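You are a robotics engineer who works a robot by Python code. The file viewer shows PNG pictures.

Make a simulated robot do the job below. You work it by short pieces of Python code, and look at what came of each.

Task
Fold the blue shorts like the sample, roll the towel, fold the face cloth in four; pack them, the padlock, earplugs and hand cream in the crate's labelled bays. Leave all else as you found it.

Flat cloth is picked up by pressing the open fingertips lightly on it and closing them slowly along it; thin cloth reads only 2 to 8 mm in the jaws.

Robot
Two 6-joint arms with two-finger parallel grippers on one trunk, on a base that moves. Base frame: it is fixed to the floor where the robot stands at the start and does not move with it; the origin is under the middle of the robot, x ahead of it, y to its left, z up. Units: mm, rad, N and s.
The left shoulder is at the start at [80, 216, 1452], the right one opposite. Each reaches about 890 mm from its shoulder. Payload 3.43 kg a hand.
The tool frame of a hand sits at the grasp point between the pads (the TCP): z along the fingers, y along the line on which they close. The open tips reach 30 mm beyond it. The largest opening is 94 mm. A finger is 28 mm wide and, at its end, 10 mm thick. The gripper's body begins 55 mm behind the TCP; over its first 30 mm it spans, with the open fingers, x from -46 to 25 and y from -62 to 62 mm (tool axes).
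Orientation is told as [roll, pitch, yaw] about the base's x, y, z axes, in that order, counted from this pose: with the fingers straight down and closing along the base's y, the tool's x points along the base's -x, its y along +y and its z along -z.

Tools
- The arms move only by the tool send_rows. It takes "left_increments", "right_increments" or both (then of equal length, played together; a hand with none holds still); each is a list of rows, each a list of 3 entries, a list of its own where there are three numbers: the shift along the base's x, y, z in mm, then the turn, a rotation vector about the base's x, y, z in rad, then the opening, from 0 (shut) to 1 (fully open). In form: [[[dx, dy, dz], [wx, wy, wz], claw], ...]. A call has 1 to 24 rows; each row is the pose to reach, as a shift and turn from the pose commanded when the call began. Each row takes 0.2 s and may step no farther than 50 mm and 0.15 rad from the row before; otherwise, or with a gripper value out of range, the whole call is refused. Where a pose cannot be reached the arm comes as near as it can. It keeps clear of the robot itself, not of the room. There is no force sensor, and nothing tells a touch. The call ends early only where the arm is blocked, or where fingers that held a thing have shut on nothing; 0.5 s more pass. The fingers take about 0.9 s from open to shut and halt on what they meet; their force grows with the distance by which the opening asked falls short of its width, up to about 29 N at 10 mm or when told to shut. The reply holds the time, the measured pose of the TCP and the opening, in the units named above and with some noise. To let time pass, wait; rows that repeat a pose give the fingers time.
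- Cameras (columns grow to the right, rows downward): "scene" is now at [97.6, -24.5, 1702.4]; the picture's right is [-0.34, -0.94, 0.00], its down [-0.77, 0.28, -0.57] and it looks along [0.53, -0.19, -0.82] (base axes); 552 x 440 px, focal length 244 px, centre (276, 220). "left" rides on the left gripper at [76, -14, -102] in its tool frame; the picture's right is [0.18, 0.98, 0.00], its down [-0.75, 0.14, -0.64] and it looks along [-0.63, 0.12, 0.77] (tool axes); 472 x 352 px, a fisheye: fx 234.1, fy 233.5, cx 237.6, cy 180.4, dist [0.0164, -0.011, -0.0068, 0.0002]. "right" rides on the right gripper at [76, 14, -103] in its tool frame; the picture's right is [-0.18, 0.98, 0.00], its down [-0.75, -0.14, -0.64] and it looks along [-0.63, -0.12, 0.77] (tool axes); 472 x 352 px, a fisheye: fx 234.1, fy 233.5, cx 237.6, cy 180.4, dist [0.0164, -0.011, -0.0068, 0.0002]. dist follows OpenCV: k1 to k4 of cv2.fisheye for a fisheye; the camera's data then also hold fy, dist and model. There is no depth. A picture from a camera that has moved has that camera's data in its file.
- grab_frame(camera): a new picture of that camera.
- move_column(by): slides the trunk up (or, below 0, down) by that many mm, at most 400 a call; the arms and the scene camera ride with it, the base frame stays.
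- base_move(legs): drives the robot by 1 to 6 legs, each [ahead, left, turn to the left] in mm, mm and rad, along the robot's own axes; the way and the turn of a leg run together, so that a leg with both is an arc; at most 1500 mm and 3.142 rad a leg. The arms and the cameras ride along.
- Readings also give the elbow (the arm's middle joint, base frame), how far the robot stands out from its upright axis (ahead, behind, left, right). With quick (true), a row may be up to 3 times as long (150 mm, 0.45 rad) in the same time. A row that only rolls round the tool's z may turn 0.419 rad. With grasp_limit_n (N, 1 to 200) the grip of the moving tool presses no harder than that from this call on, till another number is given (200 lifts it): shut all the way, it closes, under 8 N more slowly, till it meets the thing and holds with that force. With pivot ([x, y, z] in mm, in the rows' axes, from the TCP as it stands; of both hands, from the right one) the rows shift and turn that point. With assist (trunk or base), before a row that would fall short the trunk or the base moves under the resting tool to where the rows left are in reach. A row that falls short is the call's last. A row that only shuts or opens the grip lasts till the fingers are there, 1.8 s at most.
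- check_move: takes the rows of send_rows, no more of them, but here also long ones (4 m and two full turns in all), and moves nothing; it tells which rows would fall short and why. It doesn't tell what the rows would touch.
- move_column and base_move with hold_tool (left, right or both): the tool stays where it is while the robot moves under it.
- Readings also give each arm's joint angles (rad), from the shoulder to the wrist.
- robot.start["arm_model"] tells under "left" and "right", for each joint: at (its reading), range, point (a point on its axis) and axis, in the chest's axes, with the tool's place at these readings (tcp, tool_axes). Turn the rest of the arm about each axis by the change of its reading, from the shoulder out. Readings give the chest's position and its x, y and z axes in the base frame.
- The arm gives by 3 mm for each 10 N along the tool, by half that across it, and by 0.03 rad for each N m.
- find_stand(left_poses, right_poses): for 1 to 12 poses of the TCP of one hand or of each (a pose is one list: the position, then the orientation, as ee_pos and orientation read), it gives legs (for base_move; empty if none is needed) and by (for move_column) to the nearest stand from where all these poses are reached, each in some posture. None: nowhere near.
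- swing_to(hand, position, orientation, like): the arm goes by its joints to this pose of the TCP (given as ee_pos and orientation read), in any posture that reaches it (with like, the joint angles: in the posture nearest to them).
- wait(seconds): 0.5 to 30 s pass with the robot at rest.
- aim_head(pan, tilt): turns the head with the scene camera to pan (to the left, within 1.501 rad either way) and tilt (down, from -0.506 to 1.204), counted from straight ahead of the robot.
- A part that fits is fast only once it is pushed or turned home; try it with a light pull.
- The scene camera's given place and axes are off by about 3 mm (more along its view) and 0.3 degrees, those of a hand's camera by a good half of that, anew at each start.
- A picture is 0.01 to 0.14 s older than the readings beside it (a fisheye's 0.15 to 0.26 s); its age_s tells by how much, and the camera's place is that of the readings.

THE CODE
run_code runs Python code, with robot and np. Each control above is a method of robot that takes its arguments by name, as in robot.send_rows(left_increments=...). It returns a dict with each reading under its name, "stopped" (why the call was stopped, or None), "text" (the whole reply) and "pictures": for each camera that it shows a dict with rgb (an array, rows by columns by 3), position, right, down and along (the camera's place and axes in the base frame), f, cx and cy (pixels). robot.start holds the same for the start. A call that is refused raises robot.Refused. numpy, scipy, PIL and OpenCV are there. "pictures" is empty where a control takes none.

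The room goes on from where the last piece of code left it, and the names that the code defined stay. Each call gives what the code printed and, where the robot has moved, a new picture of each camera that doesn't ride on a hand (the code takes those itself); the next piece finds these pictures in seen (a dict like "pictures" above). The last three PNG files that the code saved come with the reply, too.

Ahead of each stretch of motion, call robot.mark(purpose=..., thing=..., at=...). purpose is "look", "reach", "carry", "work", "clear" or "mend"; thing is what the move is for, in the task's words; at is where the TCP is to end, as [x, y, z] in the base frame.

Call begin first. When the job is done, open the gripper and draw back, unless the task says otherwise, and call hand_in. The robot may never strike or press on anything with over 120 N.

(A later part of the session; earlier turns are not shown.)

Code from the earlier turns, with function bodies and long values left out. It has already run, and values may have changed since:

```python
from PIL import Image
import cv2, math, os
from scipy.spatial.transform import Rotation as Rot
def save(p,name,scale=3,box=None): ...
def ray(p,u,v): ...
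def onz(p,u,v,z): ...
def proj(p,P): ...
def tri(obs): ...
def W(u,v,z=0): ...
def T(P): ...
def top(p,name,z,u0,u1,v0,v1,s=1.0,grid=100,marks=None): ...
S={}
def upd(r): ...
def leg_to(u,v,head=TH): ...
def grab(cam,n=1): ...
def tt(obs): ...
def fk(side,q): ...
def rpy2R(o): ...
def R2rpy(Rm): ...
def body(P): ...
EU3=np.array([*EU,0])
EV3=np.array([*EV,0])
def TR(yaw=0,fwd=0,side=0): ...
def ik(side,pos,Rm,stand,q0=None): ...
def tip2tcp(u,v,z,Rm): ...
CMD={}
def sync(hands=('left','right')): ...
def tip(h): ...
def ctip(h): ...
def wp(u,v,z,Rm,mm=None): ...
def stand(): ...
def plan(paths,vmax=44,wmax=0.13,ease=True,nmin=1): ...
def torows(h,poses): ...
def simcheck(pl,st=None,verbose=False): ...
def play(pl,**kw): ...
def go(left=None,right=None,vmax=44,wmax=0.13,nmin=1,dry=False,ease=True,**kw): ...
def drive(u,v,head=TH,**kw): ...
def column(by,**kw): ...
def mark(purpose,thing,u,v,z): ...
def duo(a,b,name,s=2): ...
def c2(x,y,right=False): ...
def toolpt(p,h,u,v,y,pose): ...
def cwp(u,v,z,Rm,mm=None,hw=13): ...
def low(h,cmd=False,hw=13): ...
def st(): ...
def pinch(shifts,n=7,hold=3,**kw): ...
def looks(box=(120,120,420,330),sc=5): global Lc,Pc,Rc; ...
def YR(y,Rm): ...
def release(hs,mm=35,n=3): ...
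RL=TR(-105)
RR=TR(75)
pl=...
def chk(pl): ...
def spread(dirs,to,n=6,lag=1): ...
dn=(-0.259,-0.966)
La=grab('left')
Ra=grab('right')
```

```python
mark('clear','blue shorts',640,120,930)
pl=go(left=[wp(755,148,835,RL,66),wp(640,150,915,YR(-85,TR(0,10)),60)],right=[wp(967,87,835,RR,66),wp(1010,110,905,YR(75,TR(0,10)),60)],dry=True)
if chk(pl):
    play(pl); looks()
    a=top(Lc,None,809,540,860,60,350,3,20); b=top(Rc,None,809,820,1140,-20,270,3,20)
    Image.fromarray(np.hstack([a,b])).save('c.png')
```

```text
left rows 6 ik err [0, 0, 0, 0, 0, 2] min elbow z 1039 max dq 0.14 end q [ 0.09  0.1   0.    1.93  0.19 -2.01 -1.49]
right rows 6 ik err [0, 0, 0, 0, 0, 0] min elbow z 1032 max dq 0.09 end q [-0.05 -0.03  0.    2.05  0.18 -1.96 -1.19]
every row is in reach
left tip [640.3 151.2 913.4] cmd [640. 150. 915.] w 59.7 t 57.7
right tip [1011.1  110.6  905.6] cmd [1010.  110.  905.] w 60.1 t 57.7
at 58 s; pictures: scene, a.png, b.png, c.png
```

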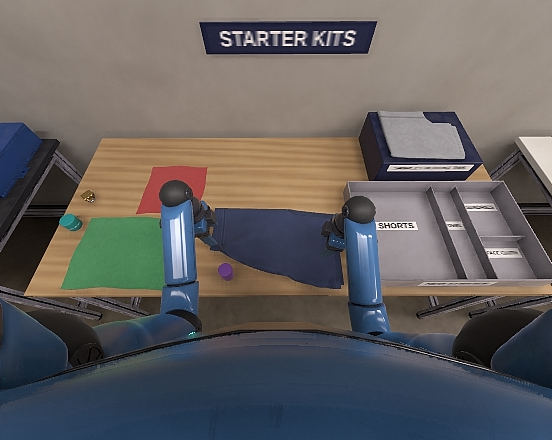

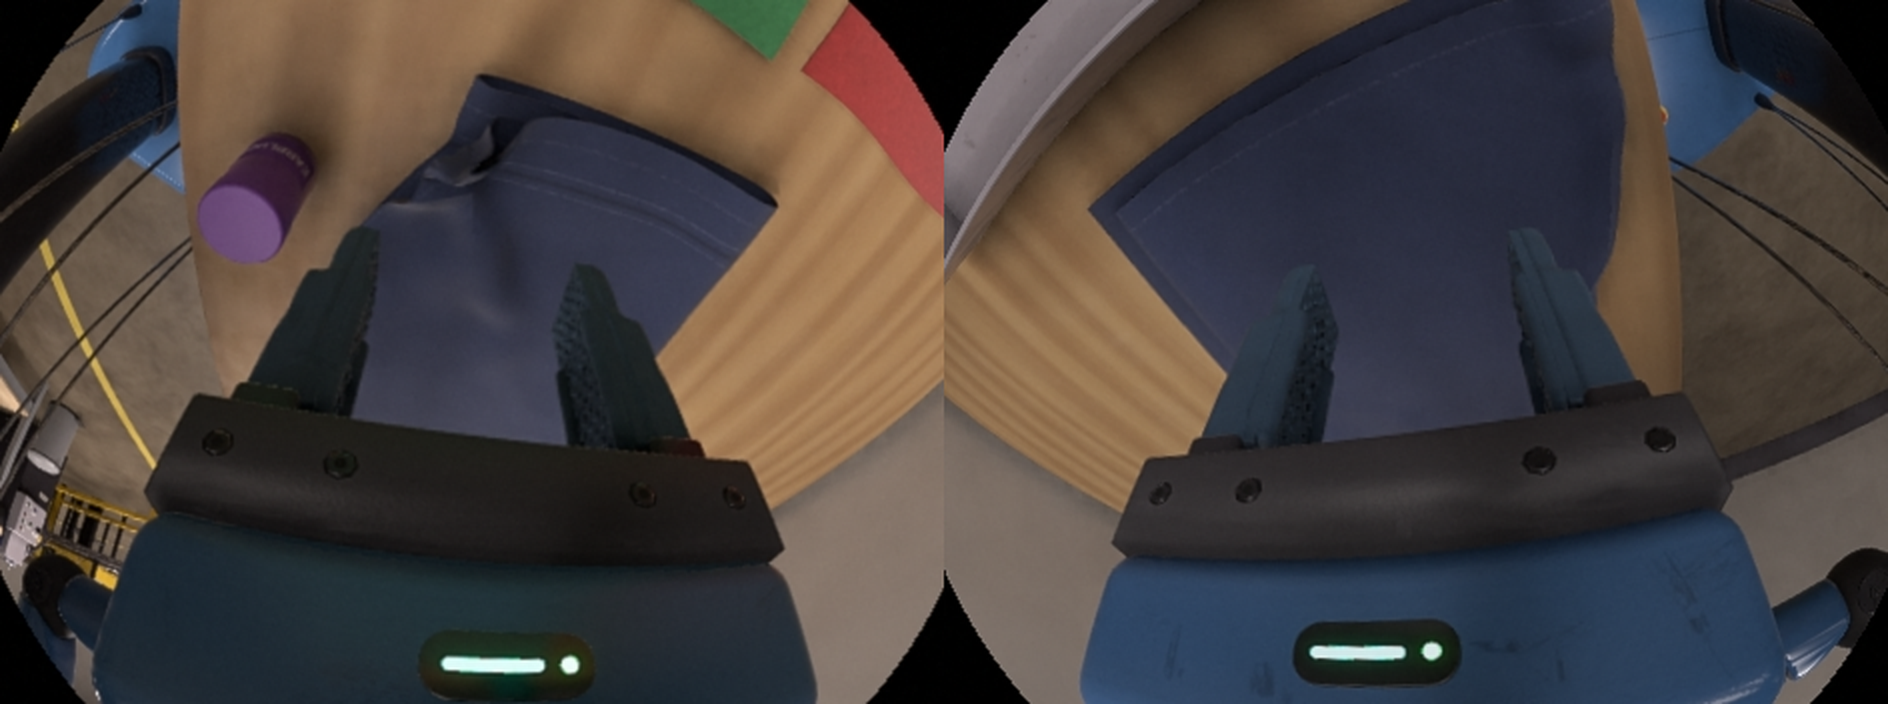

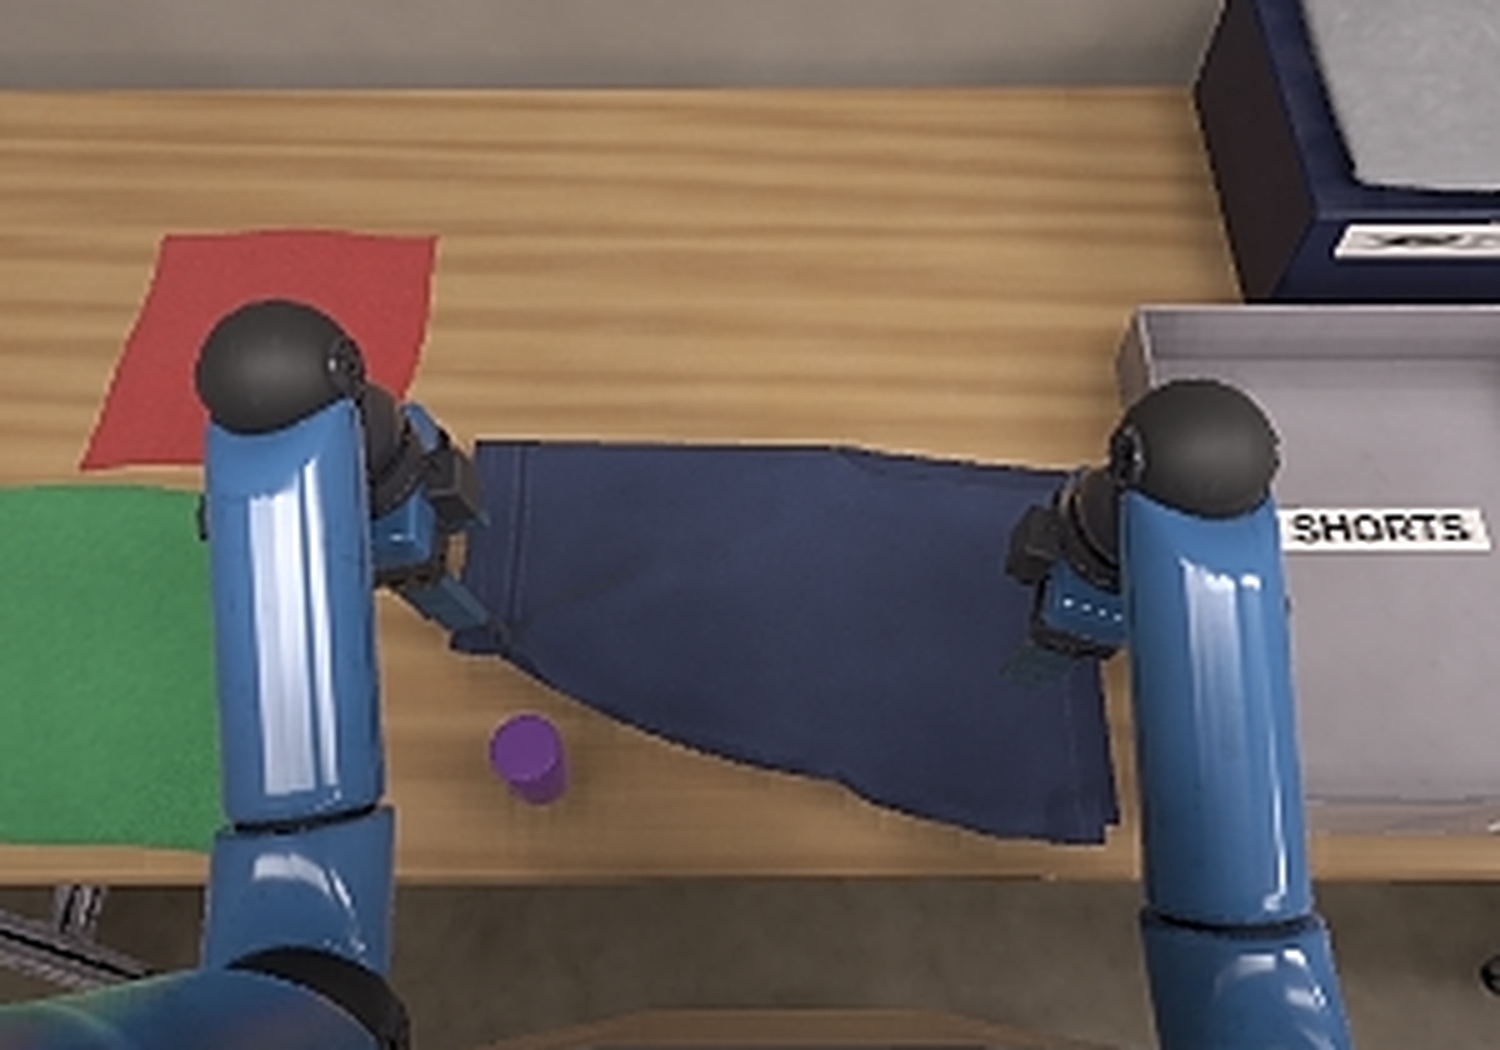

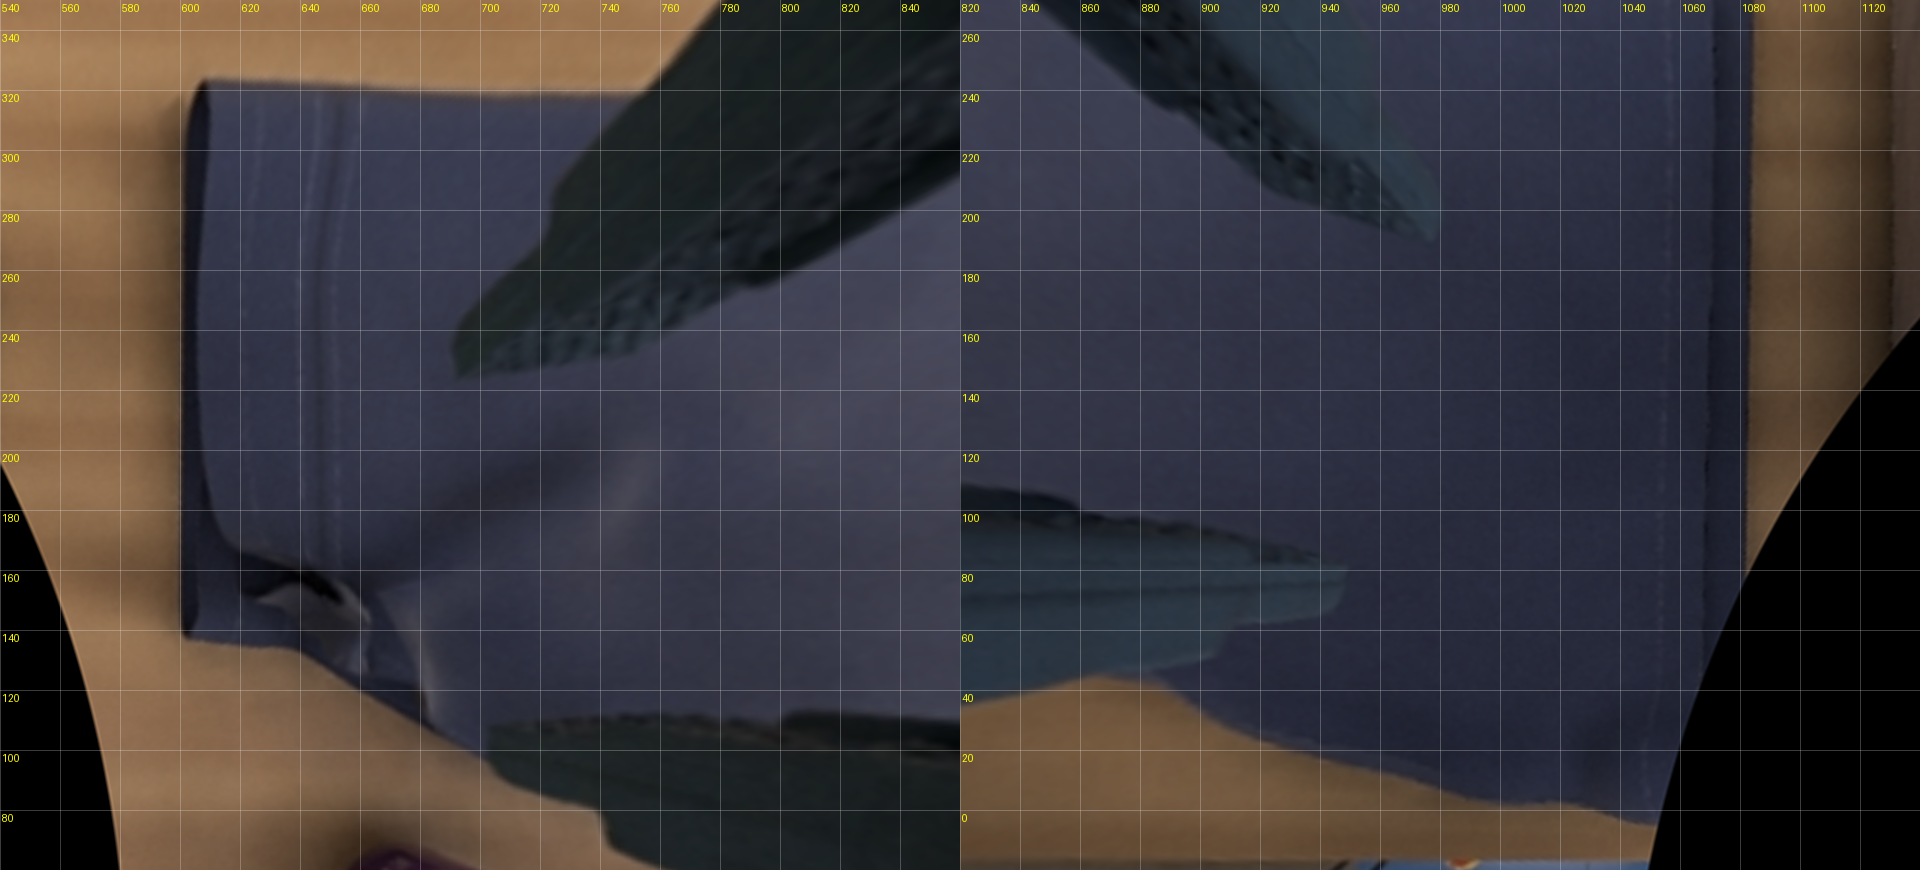

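```python
mark('mend','blue shorts: smooth the waist corner',650,186,836)
RL=TR(-115)
go(left=[wp(650,186,845,RL,6),wp(650,186,806.5,RL,6)],vmax=25)
La=grab('left')
spread({'left':(-0.423,-0.906)},70,5)
Lb=grab('left');duo(La,Lb,'a.png')
```

```text
left tip [650.2 186.2 807.8] cmd [650.  186.  806.5] w 6.9 t 60.4
left tip [637.1 157.9 807.5] cmd [636.5 157.  806.5] w 70.0 t 61.9
at 62 s; pictures: scene, a.png
```

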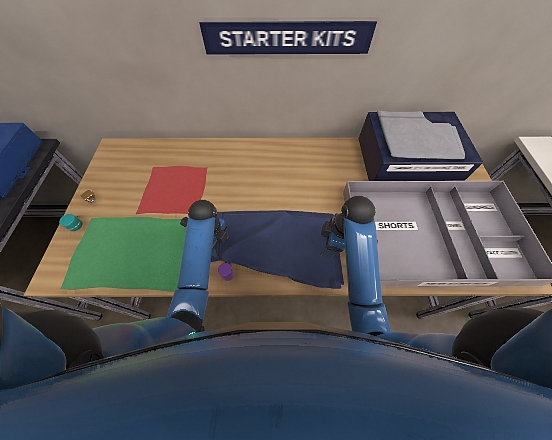

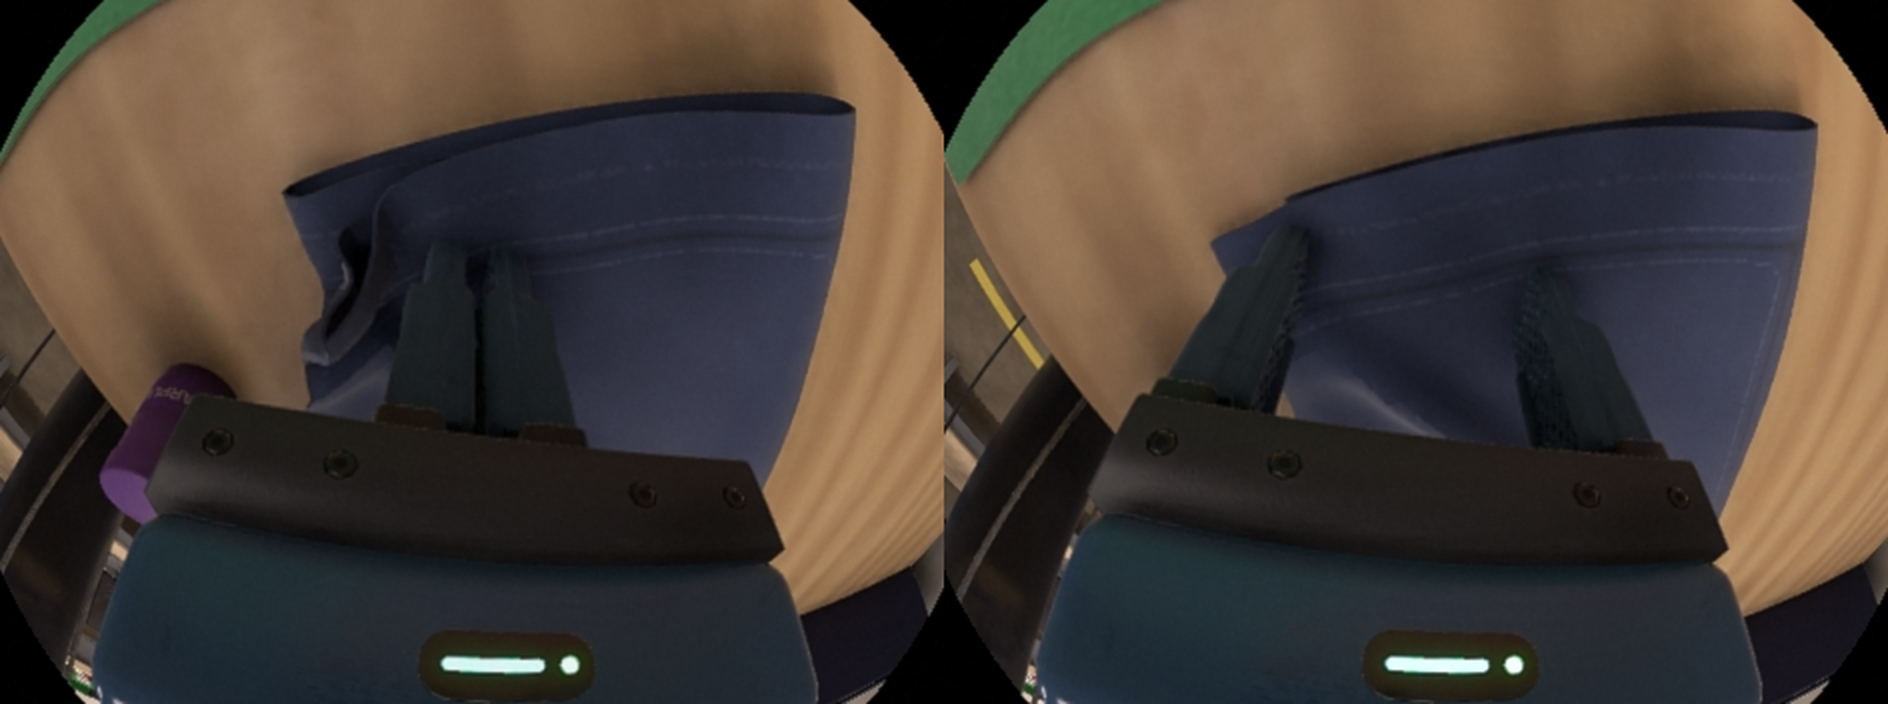

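```python
Pc=grab('scene',3)
a=top(Lb,None,808,540,860,60,350,3,20)
Image.fromarray(a).save('a.png')
top(Pc,'b.png',806,520,1180,-50,420,2.2,50);
```

```text
at 62 s; pictures: a.png, b.png
```

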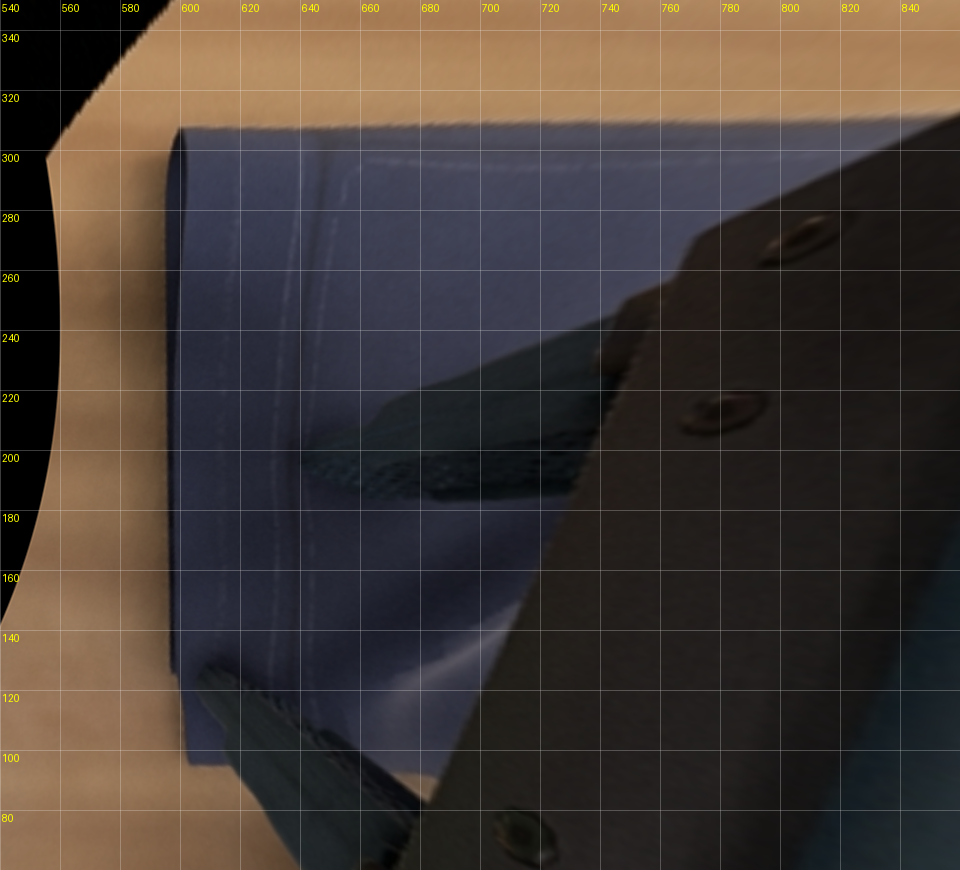

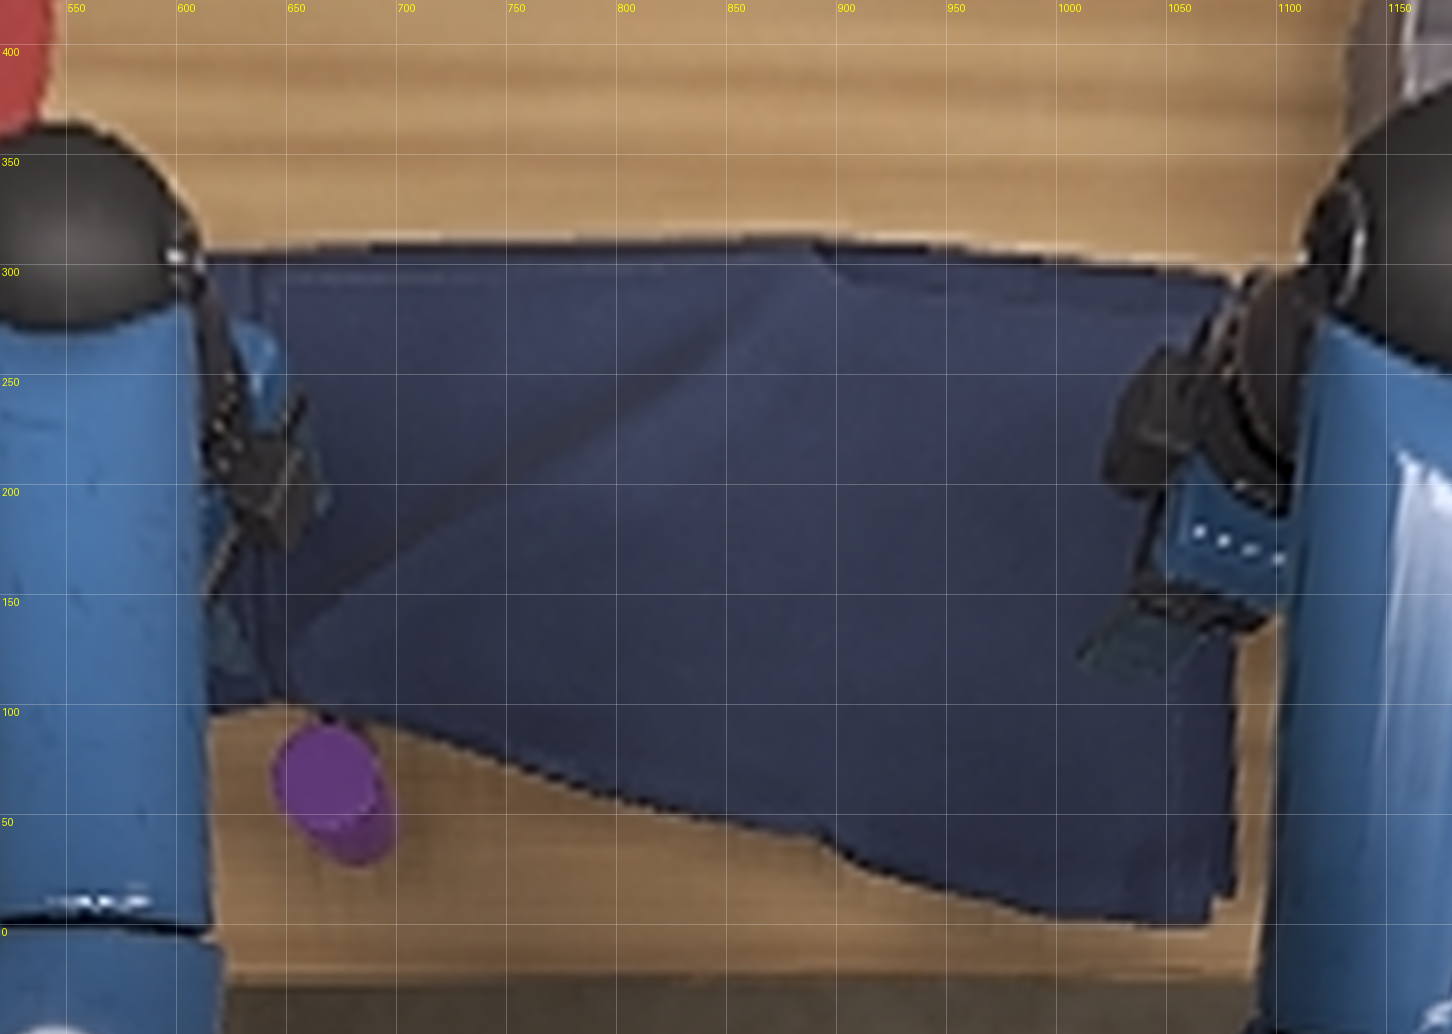

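```python
c=ctip('left')
go(left=[wp(c[0]+4,c[1]+28,806.5,RL)],vmax=10)
Lb=grab('left');Pc=grab('scene',3)
a=top(Lb,None,808,540,860,60,350,3,20)
Image.fromarray(a).save('a.png')
top(Pc,'b.png',806,520,1180,-50,420,2.2,50);
```

```text
left tip [640.1 185.  807.7] cmd [640.5 185.  806.5] w 70.0 t 63.0
at 63 s; pictures: scene, a.png, b.png
```

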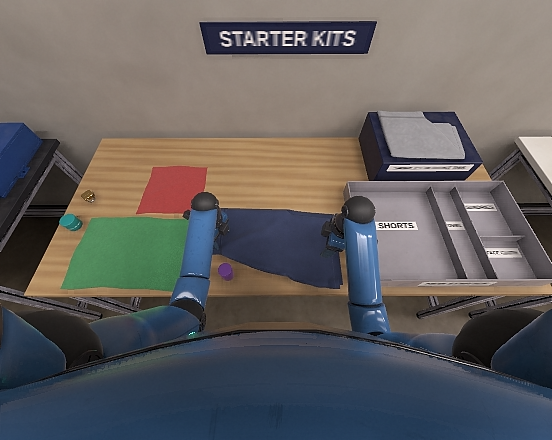

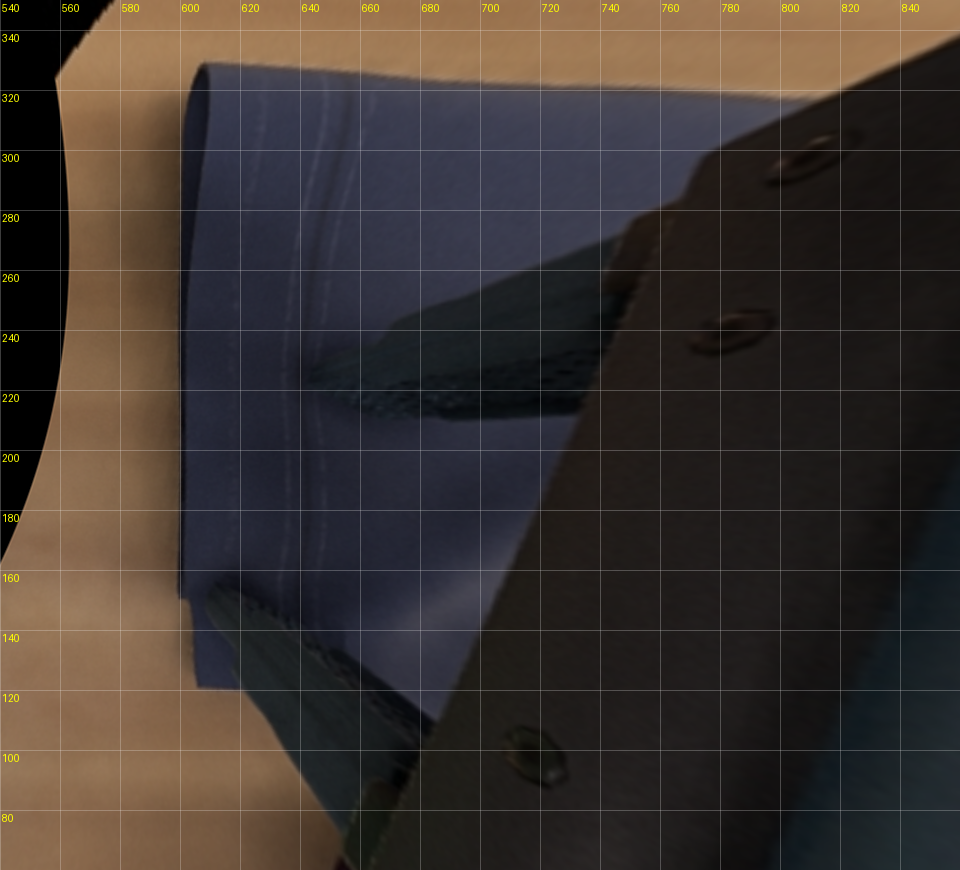

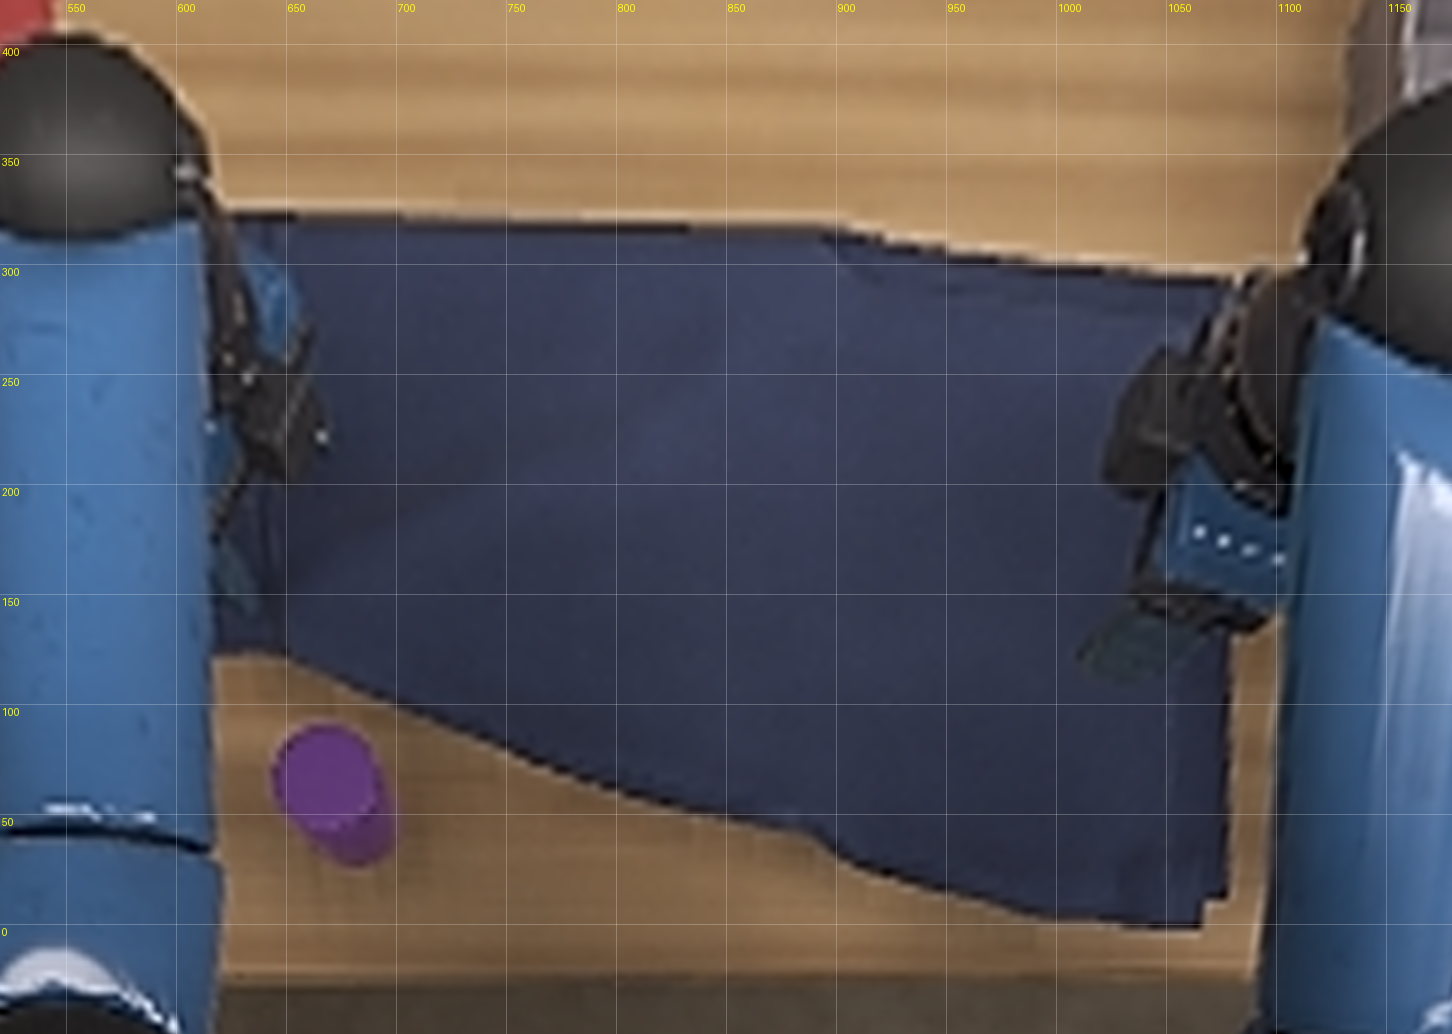

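```python
def SR(side,Rm): return Rot.from_rotvec(-math.radians(side)*EV3).as_matrix()@Rm
mark('clear','blue shorts',540,130,930)
c=ctip('left')
pl=go(left=[wp(c[0]-3,c[1],840,RL,70),wp(540,130,905,YR(-60,TR(0,18)),70)],right=[wp(990,135,905,YR(55,TR(0,12)),60),wp(900,195,900,YR(10,TR(0,15)),56)],dry=True)
if chk(pl):
    play(pl)
    mark('reach','blue shorts: waistband',625,235,835)
    drive(685,-305)
    looks(); top(Pc,'c.png',806,520,1180,-50,420,2.2,50)
s0=stand(); RG=TR(0,14)
for (u,z,sd) in [(620,802,7),(641,803,9),(720,880,5),(845,990,-5),(950,910,-18),(1030,832,-25)]:
    w=cwp(u,225,z,SR(sd,RG)); q,e,el=ik('right',w[0],w[1],s0,S['right_joint angles']); print('R',u,z,round(e),q.round(2),el.round())
```

```text
left rows 17 ik err [0, 0, 0, 0, 0, 0, 0, 0, 0, 0, 0, 0, 0, 0, 0, 0, 0] min elbow z 1036 max dq 0.09 end q [ 0.45  0.04  0.    1.94  0.34 -1.94 -1.37]
right rows 17 ik err [0, 0, 0, 0, 0, 0, 0, 0, 0, 0, 0, 0, 0, 0, 0, 0, 0] min elbow z 1033 max dq 0.1 end q [-0.4   0.14  0.    1.82 -0.06 -1.7   0.21]
every row is in reach
left tip [539.9 130.3 905.9] cmd [540. 130. 905.] w 70.0 t 66.8
right tip [900.2 194.9 900.1] cmd [900. 195. 900.] w 57.1 t 66.8
base None [ 6.78683e+02 -3.06912e+02 -5.00000e-03  1.39620e+03] t 69.0
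R 620 802 0 [-0.64  0.46  0.    1.05 -0.25 -1.39  0.65] [ 779.  -72. 1088.]
R 641 803 0 [-0.62  0.43  0.    1.09 -0.27 -1.42  0.62] [ 787.  -77. 1083.]
R 720 880 0 [-0.45  0.29  0.    1.56 -0.18 -1.66  0.4 ] [ 835. -104. 1059.]
R 845 990 0 [-0.08  0.28  0.    1.94  0.07 -1.97  0.12] [ 885.  -94. 1058.]
R 950 910 0 [ 0.3   0.23  0.    1.7   0.37 -1.77 -0.16] [ 930. -115. 1052.]
R 1030 832 0 [ 0.51  0.33  0.    1.28  0.5  -1.6  -0.45] [ 970.  -96. 1065.]
at 69 s; pictures: scene, a.png, b.png, c.png
```

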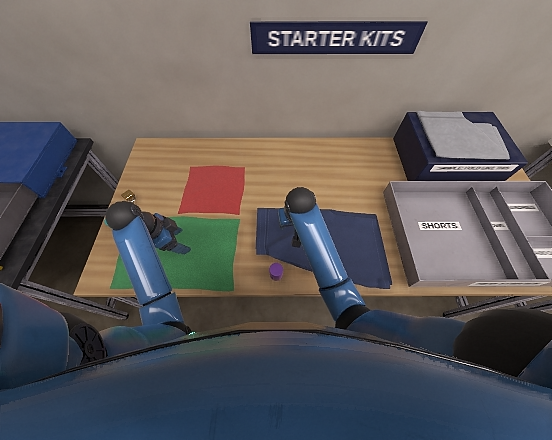

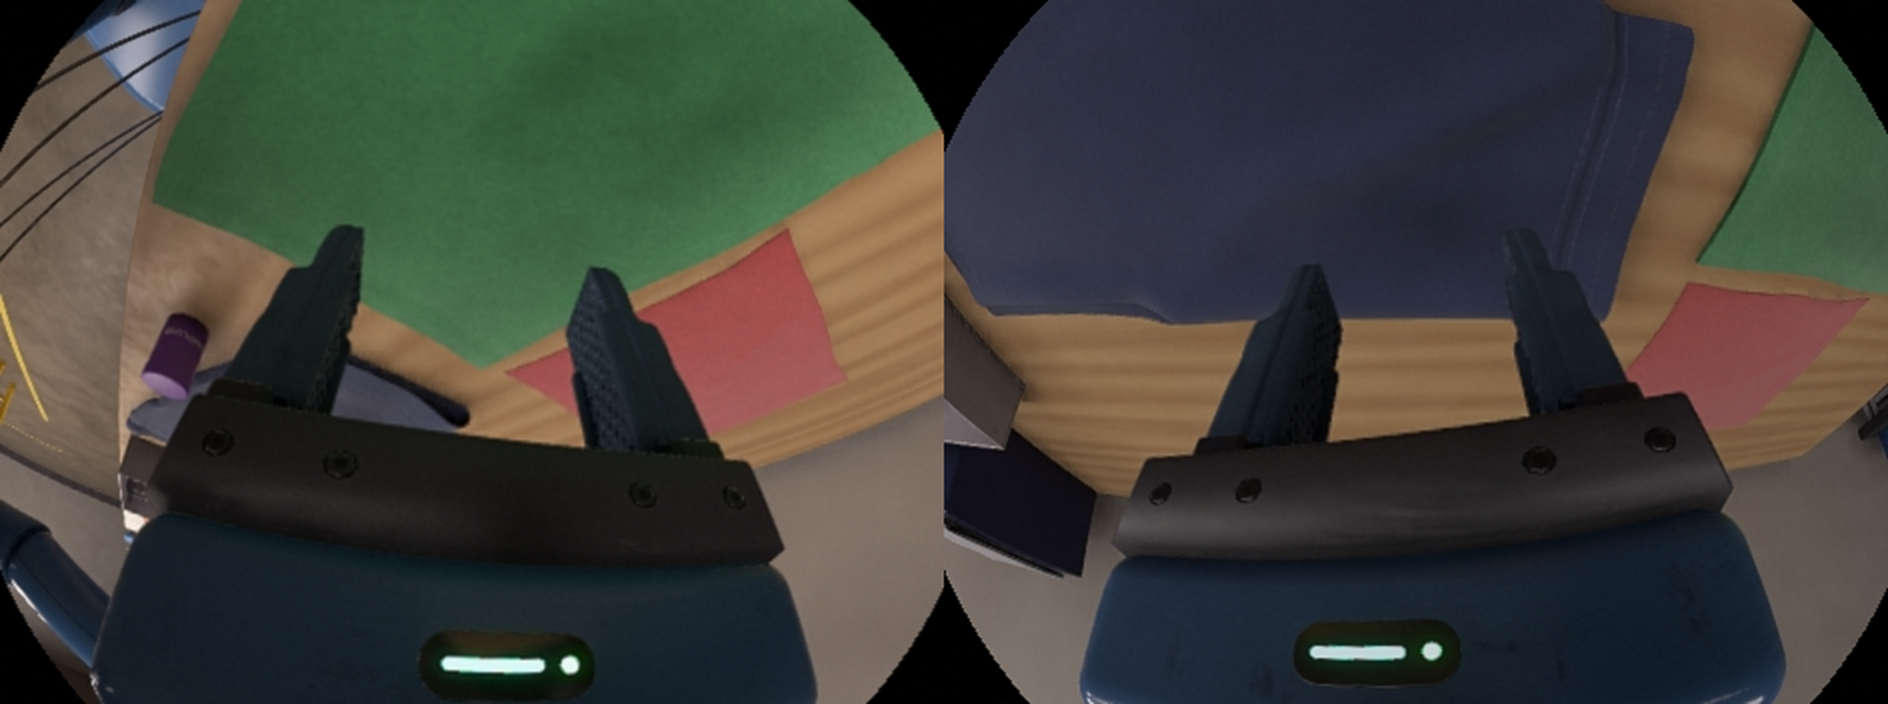

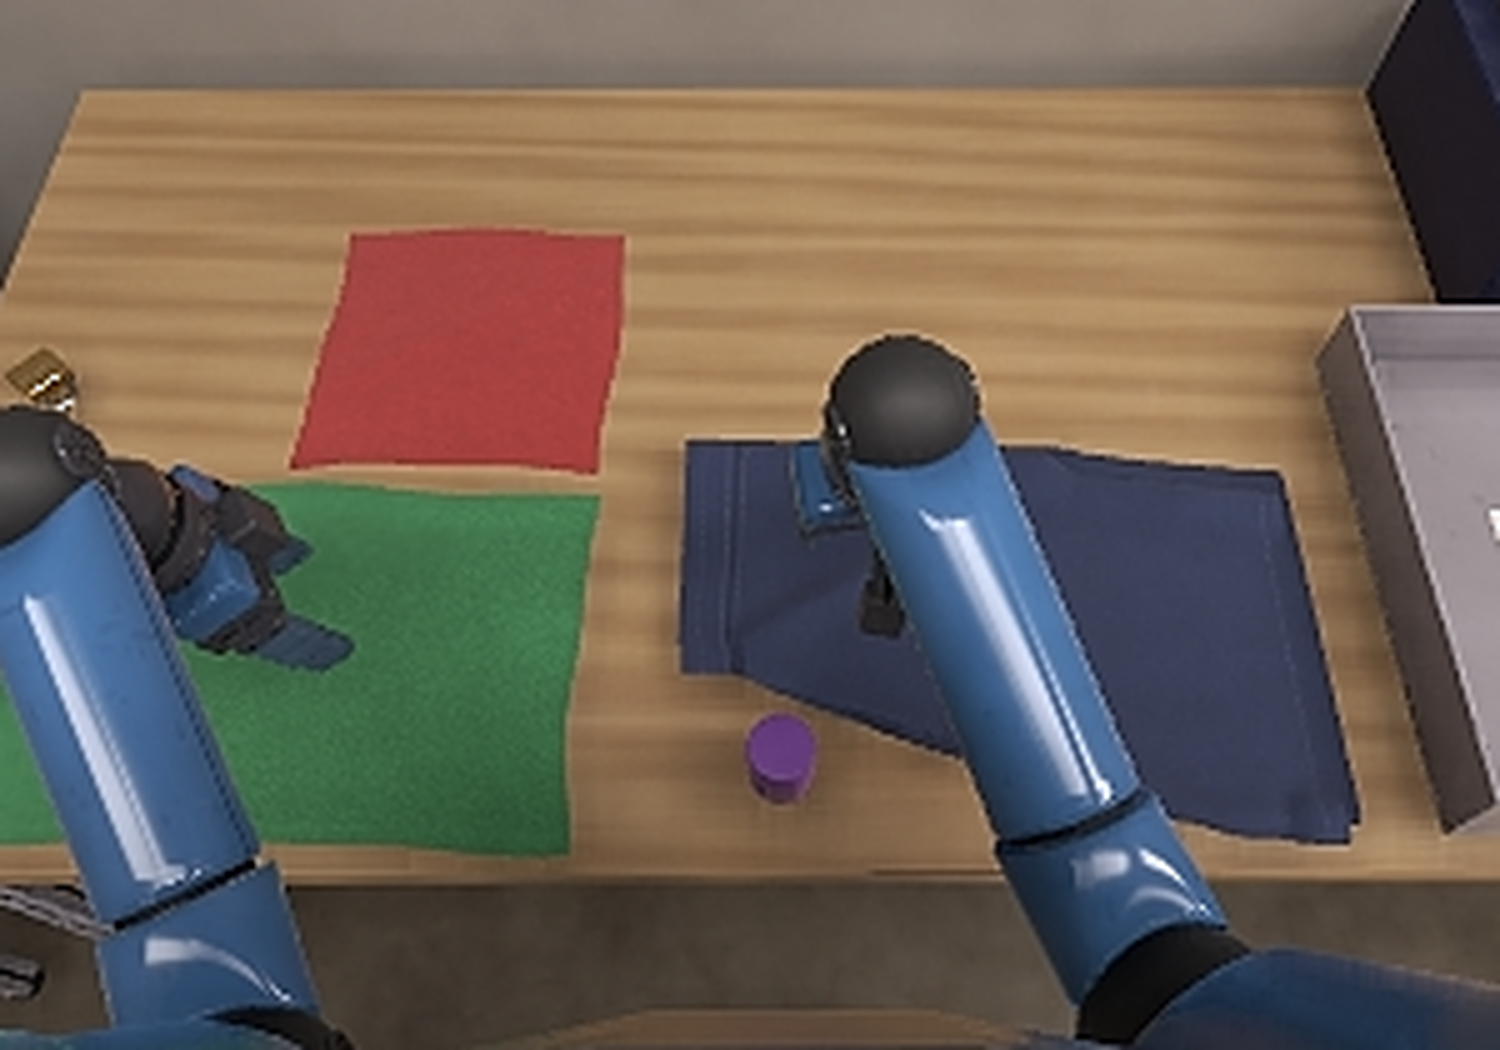

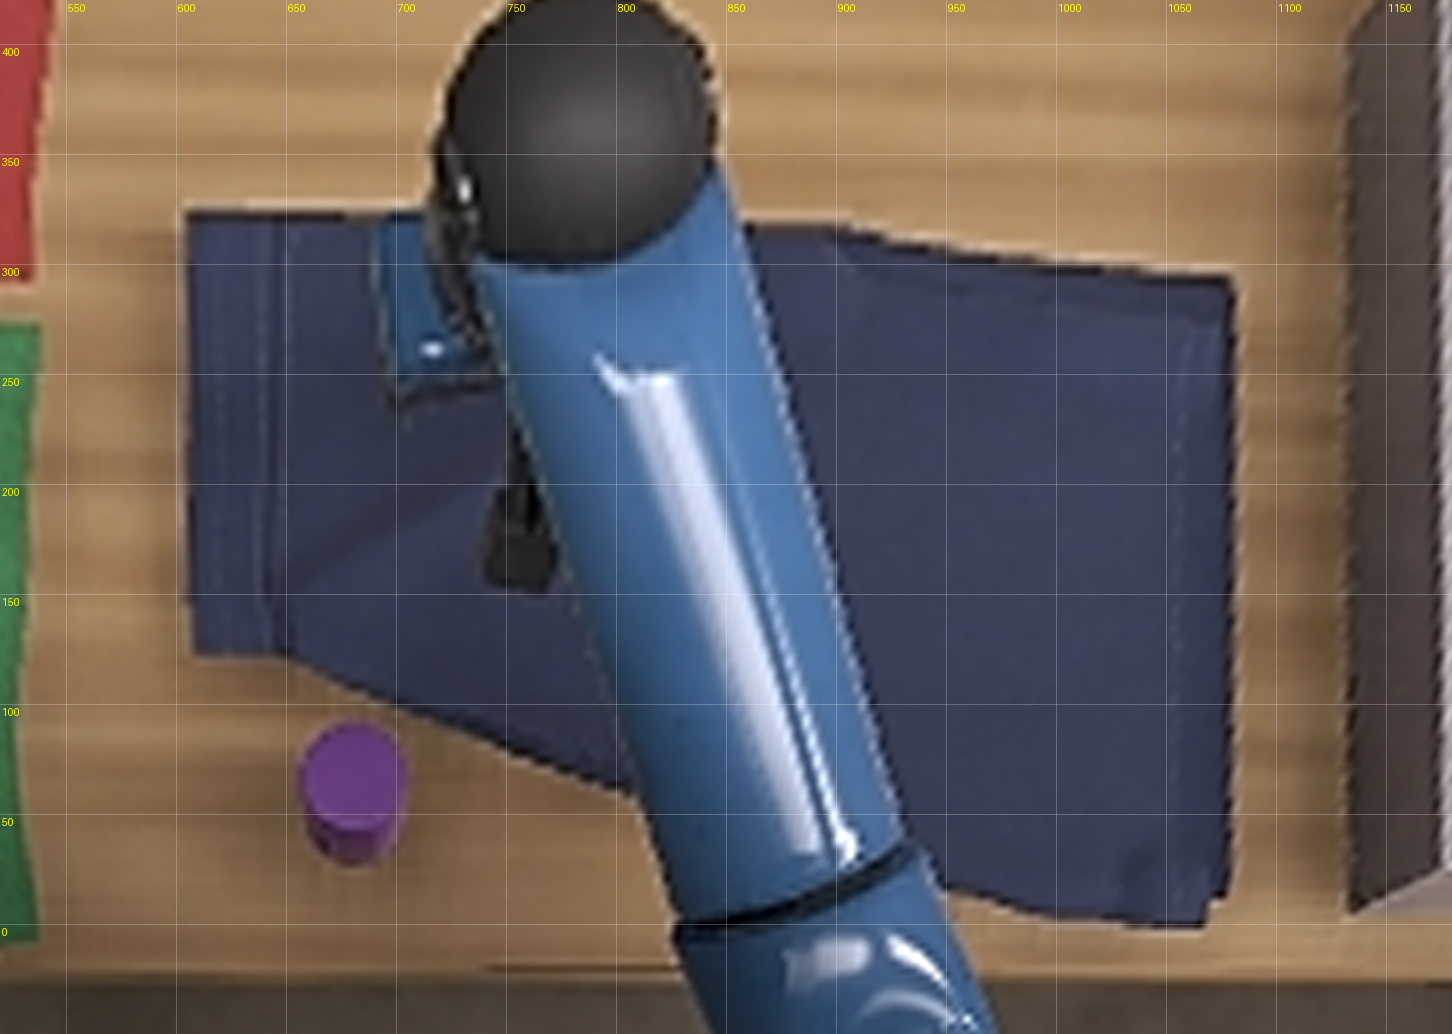

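```python
go(right=[cwp(640,208,845,SR(5,RG),56),cwp(624,212,802,SR(6,RG),56)],vmax=30)
st()
Ra=grab('right')
def pinch2(ends,n=7,hold=3,**kw):
    pl={}
    for h,e in ends.items():
        p,Rm,o=CMD[h]; rv=Rot.from_matrix(e[1]@Rm.T).as_rotvec()
        pl[h]=[(p+(e[0]-p)*np.clip((i-.5)/(n-1),0,1),Rot.from_rotvec(rv*np.clip((i-.5)/(n-1),0,1)).as_matrix()@Rm,o*(1-i/n)) for i in range(1,n+1)]+[(e[0],e[1],0.0)]*hold
    return play(pl,**kw)
duo(Ra,Ra,'a.png')
```

```text
right tip [624.4 224.6 807.3] cmd [623.7 224.6 805.1] w 56.8 t 71.0
left low [362.1 123.8 902.2] cmd [360.5 124.3 901.6] w 70.0 q [0.454, 0.038, 0.0, 1.946, 0.337, -1.941, -1.363]
right low [624.7 212.  804.1] cmd [624. 212. 802.] w 56.8 q [-0.644, 0.407, 0.0, 1.141, -0.23, -1.412, 0.651]
at 71 s; pictures: scene, a.png
```

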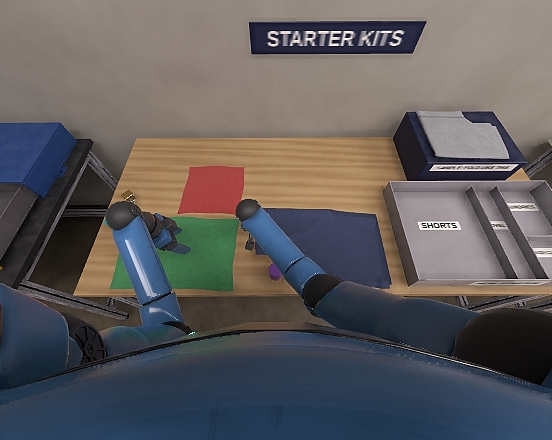

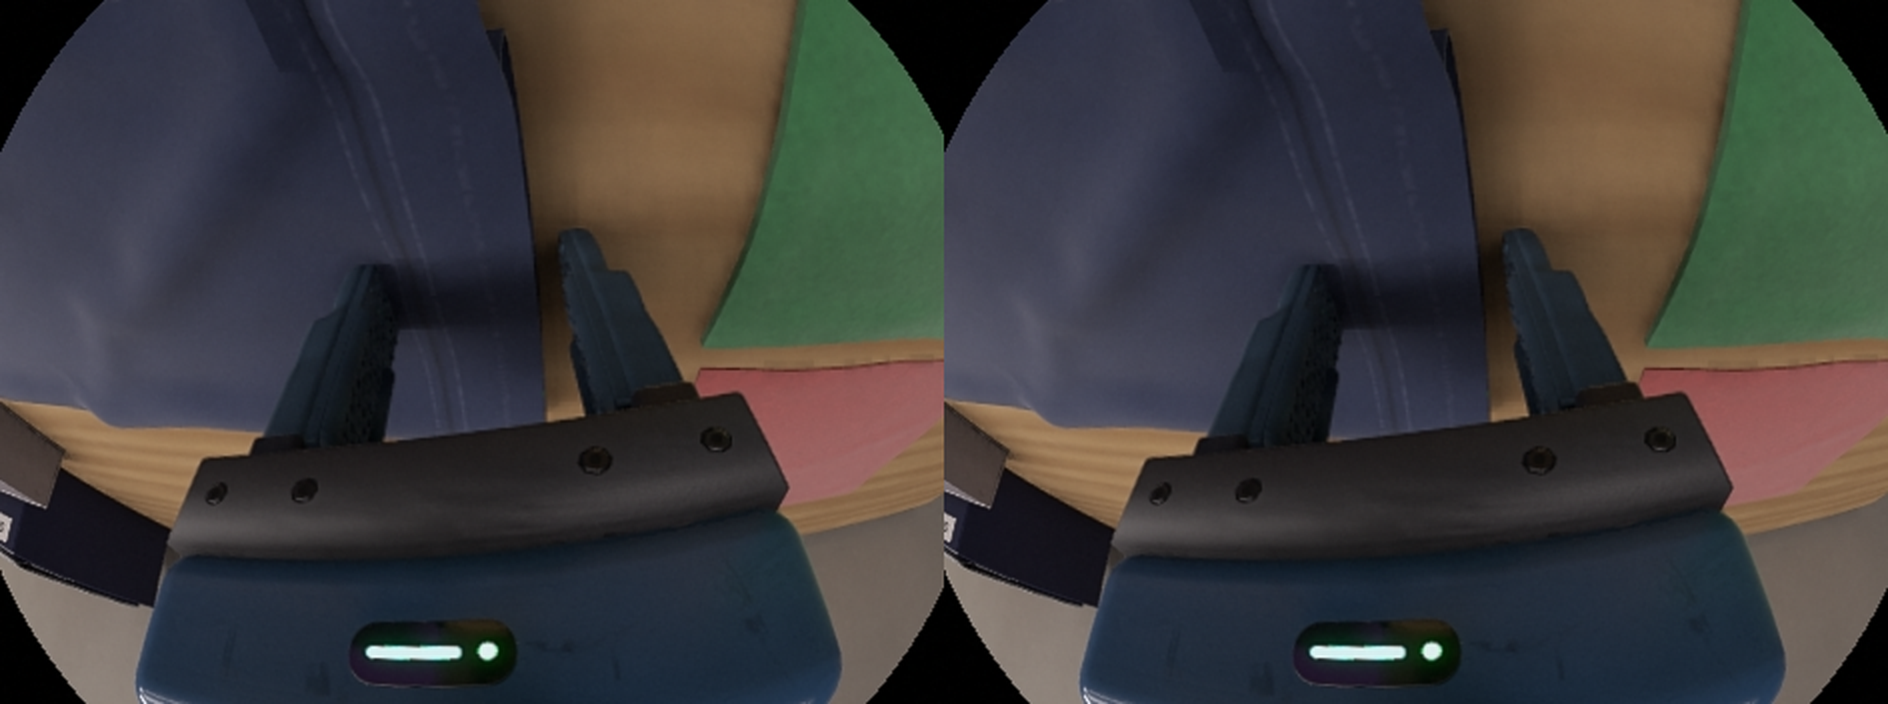

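```python
pinch2({'right':cwp(645,212,802.5,SR(11,RG))})
st()
Rb=grab('right');duo(Ra,Rb,'a.png')
```

```text
right tip [642.8 225.4 811.7] cmd [644.4 224.6 805.6] w 9.6 t 73.2
left low [361.4 123.4 902.2] cmd [360.5 124.3 901.6] w 70.0 q [0.454, 0.038, 0.0, 1.948, 0.337, -1.941, -1.363]
right low [643.3 212.8 808.4] cmd [645.  212.  802.5] w 9.6 q [-0.644, 0.403, 0.0, 1.15, -0.3, -1.459, 0.639]
at 73 s; pictures: scene, a.png
```

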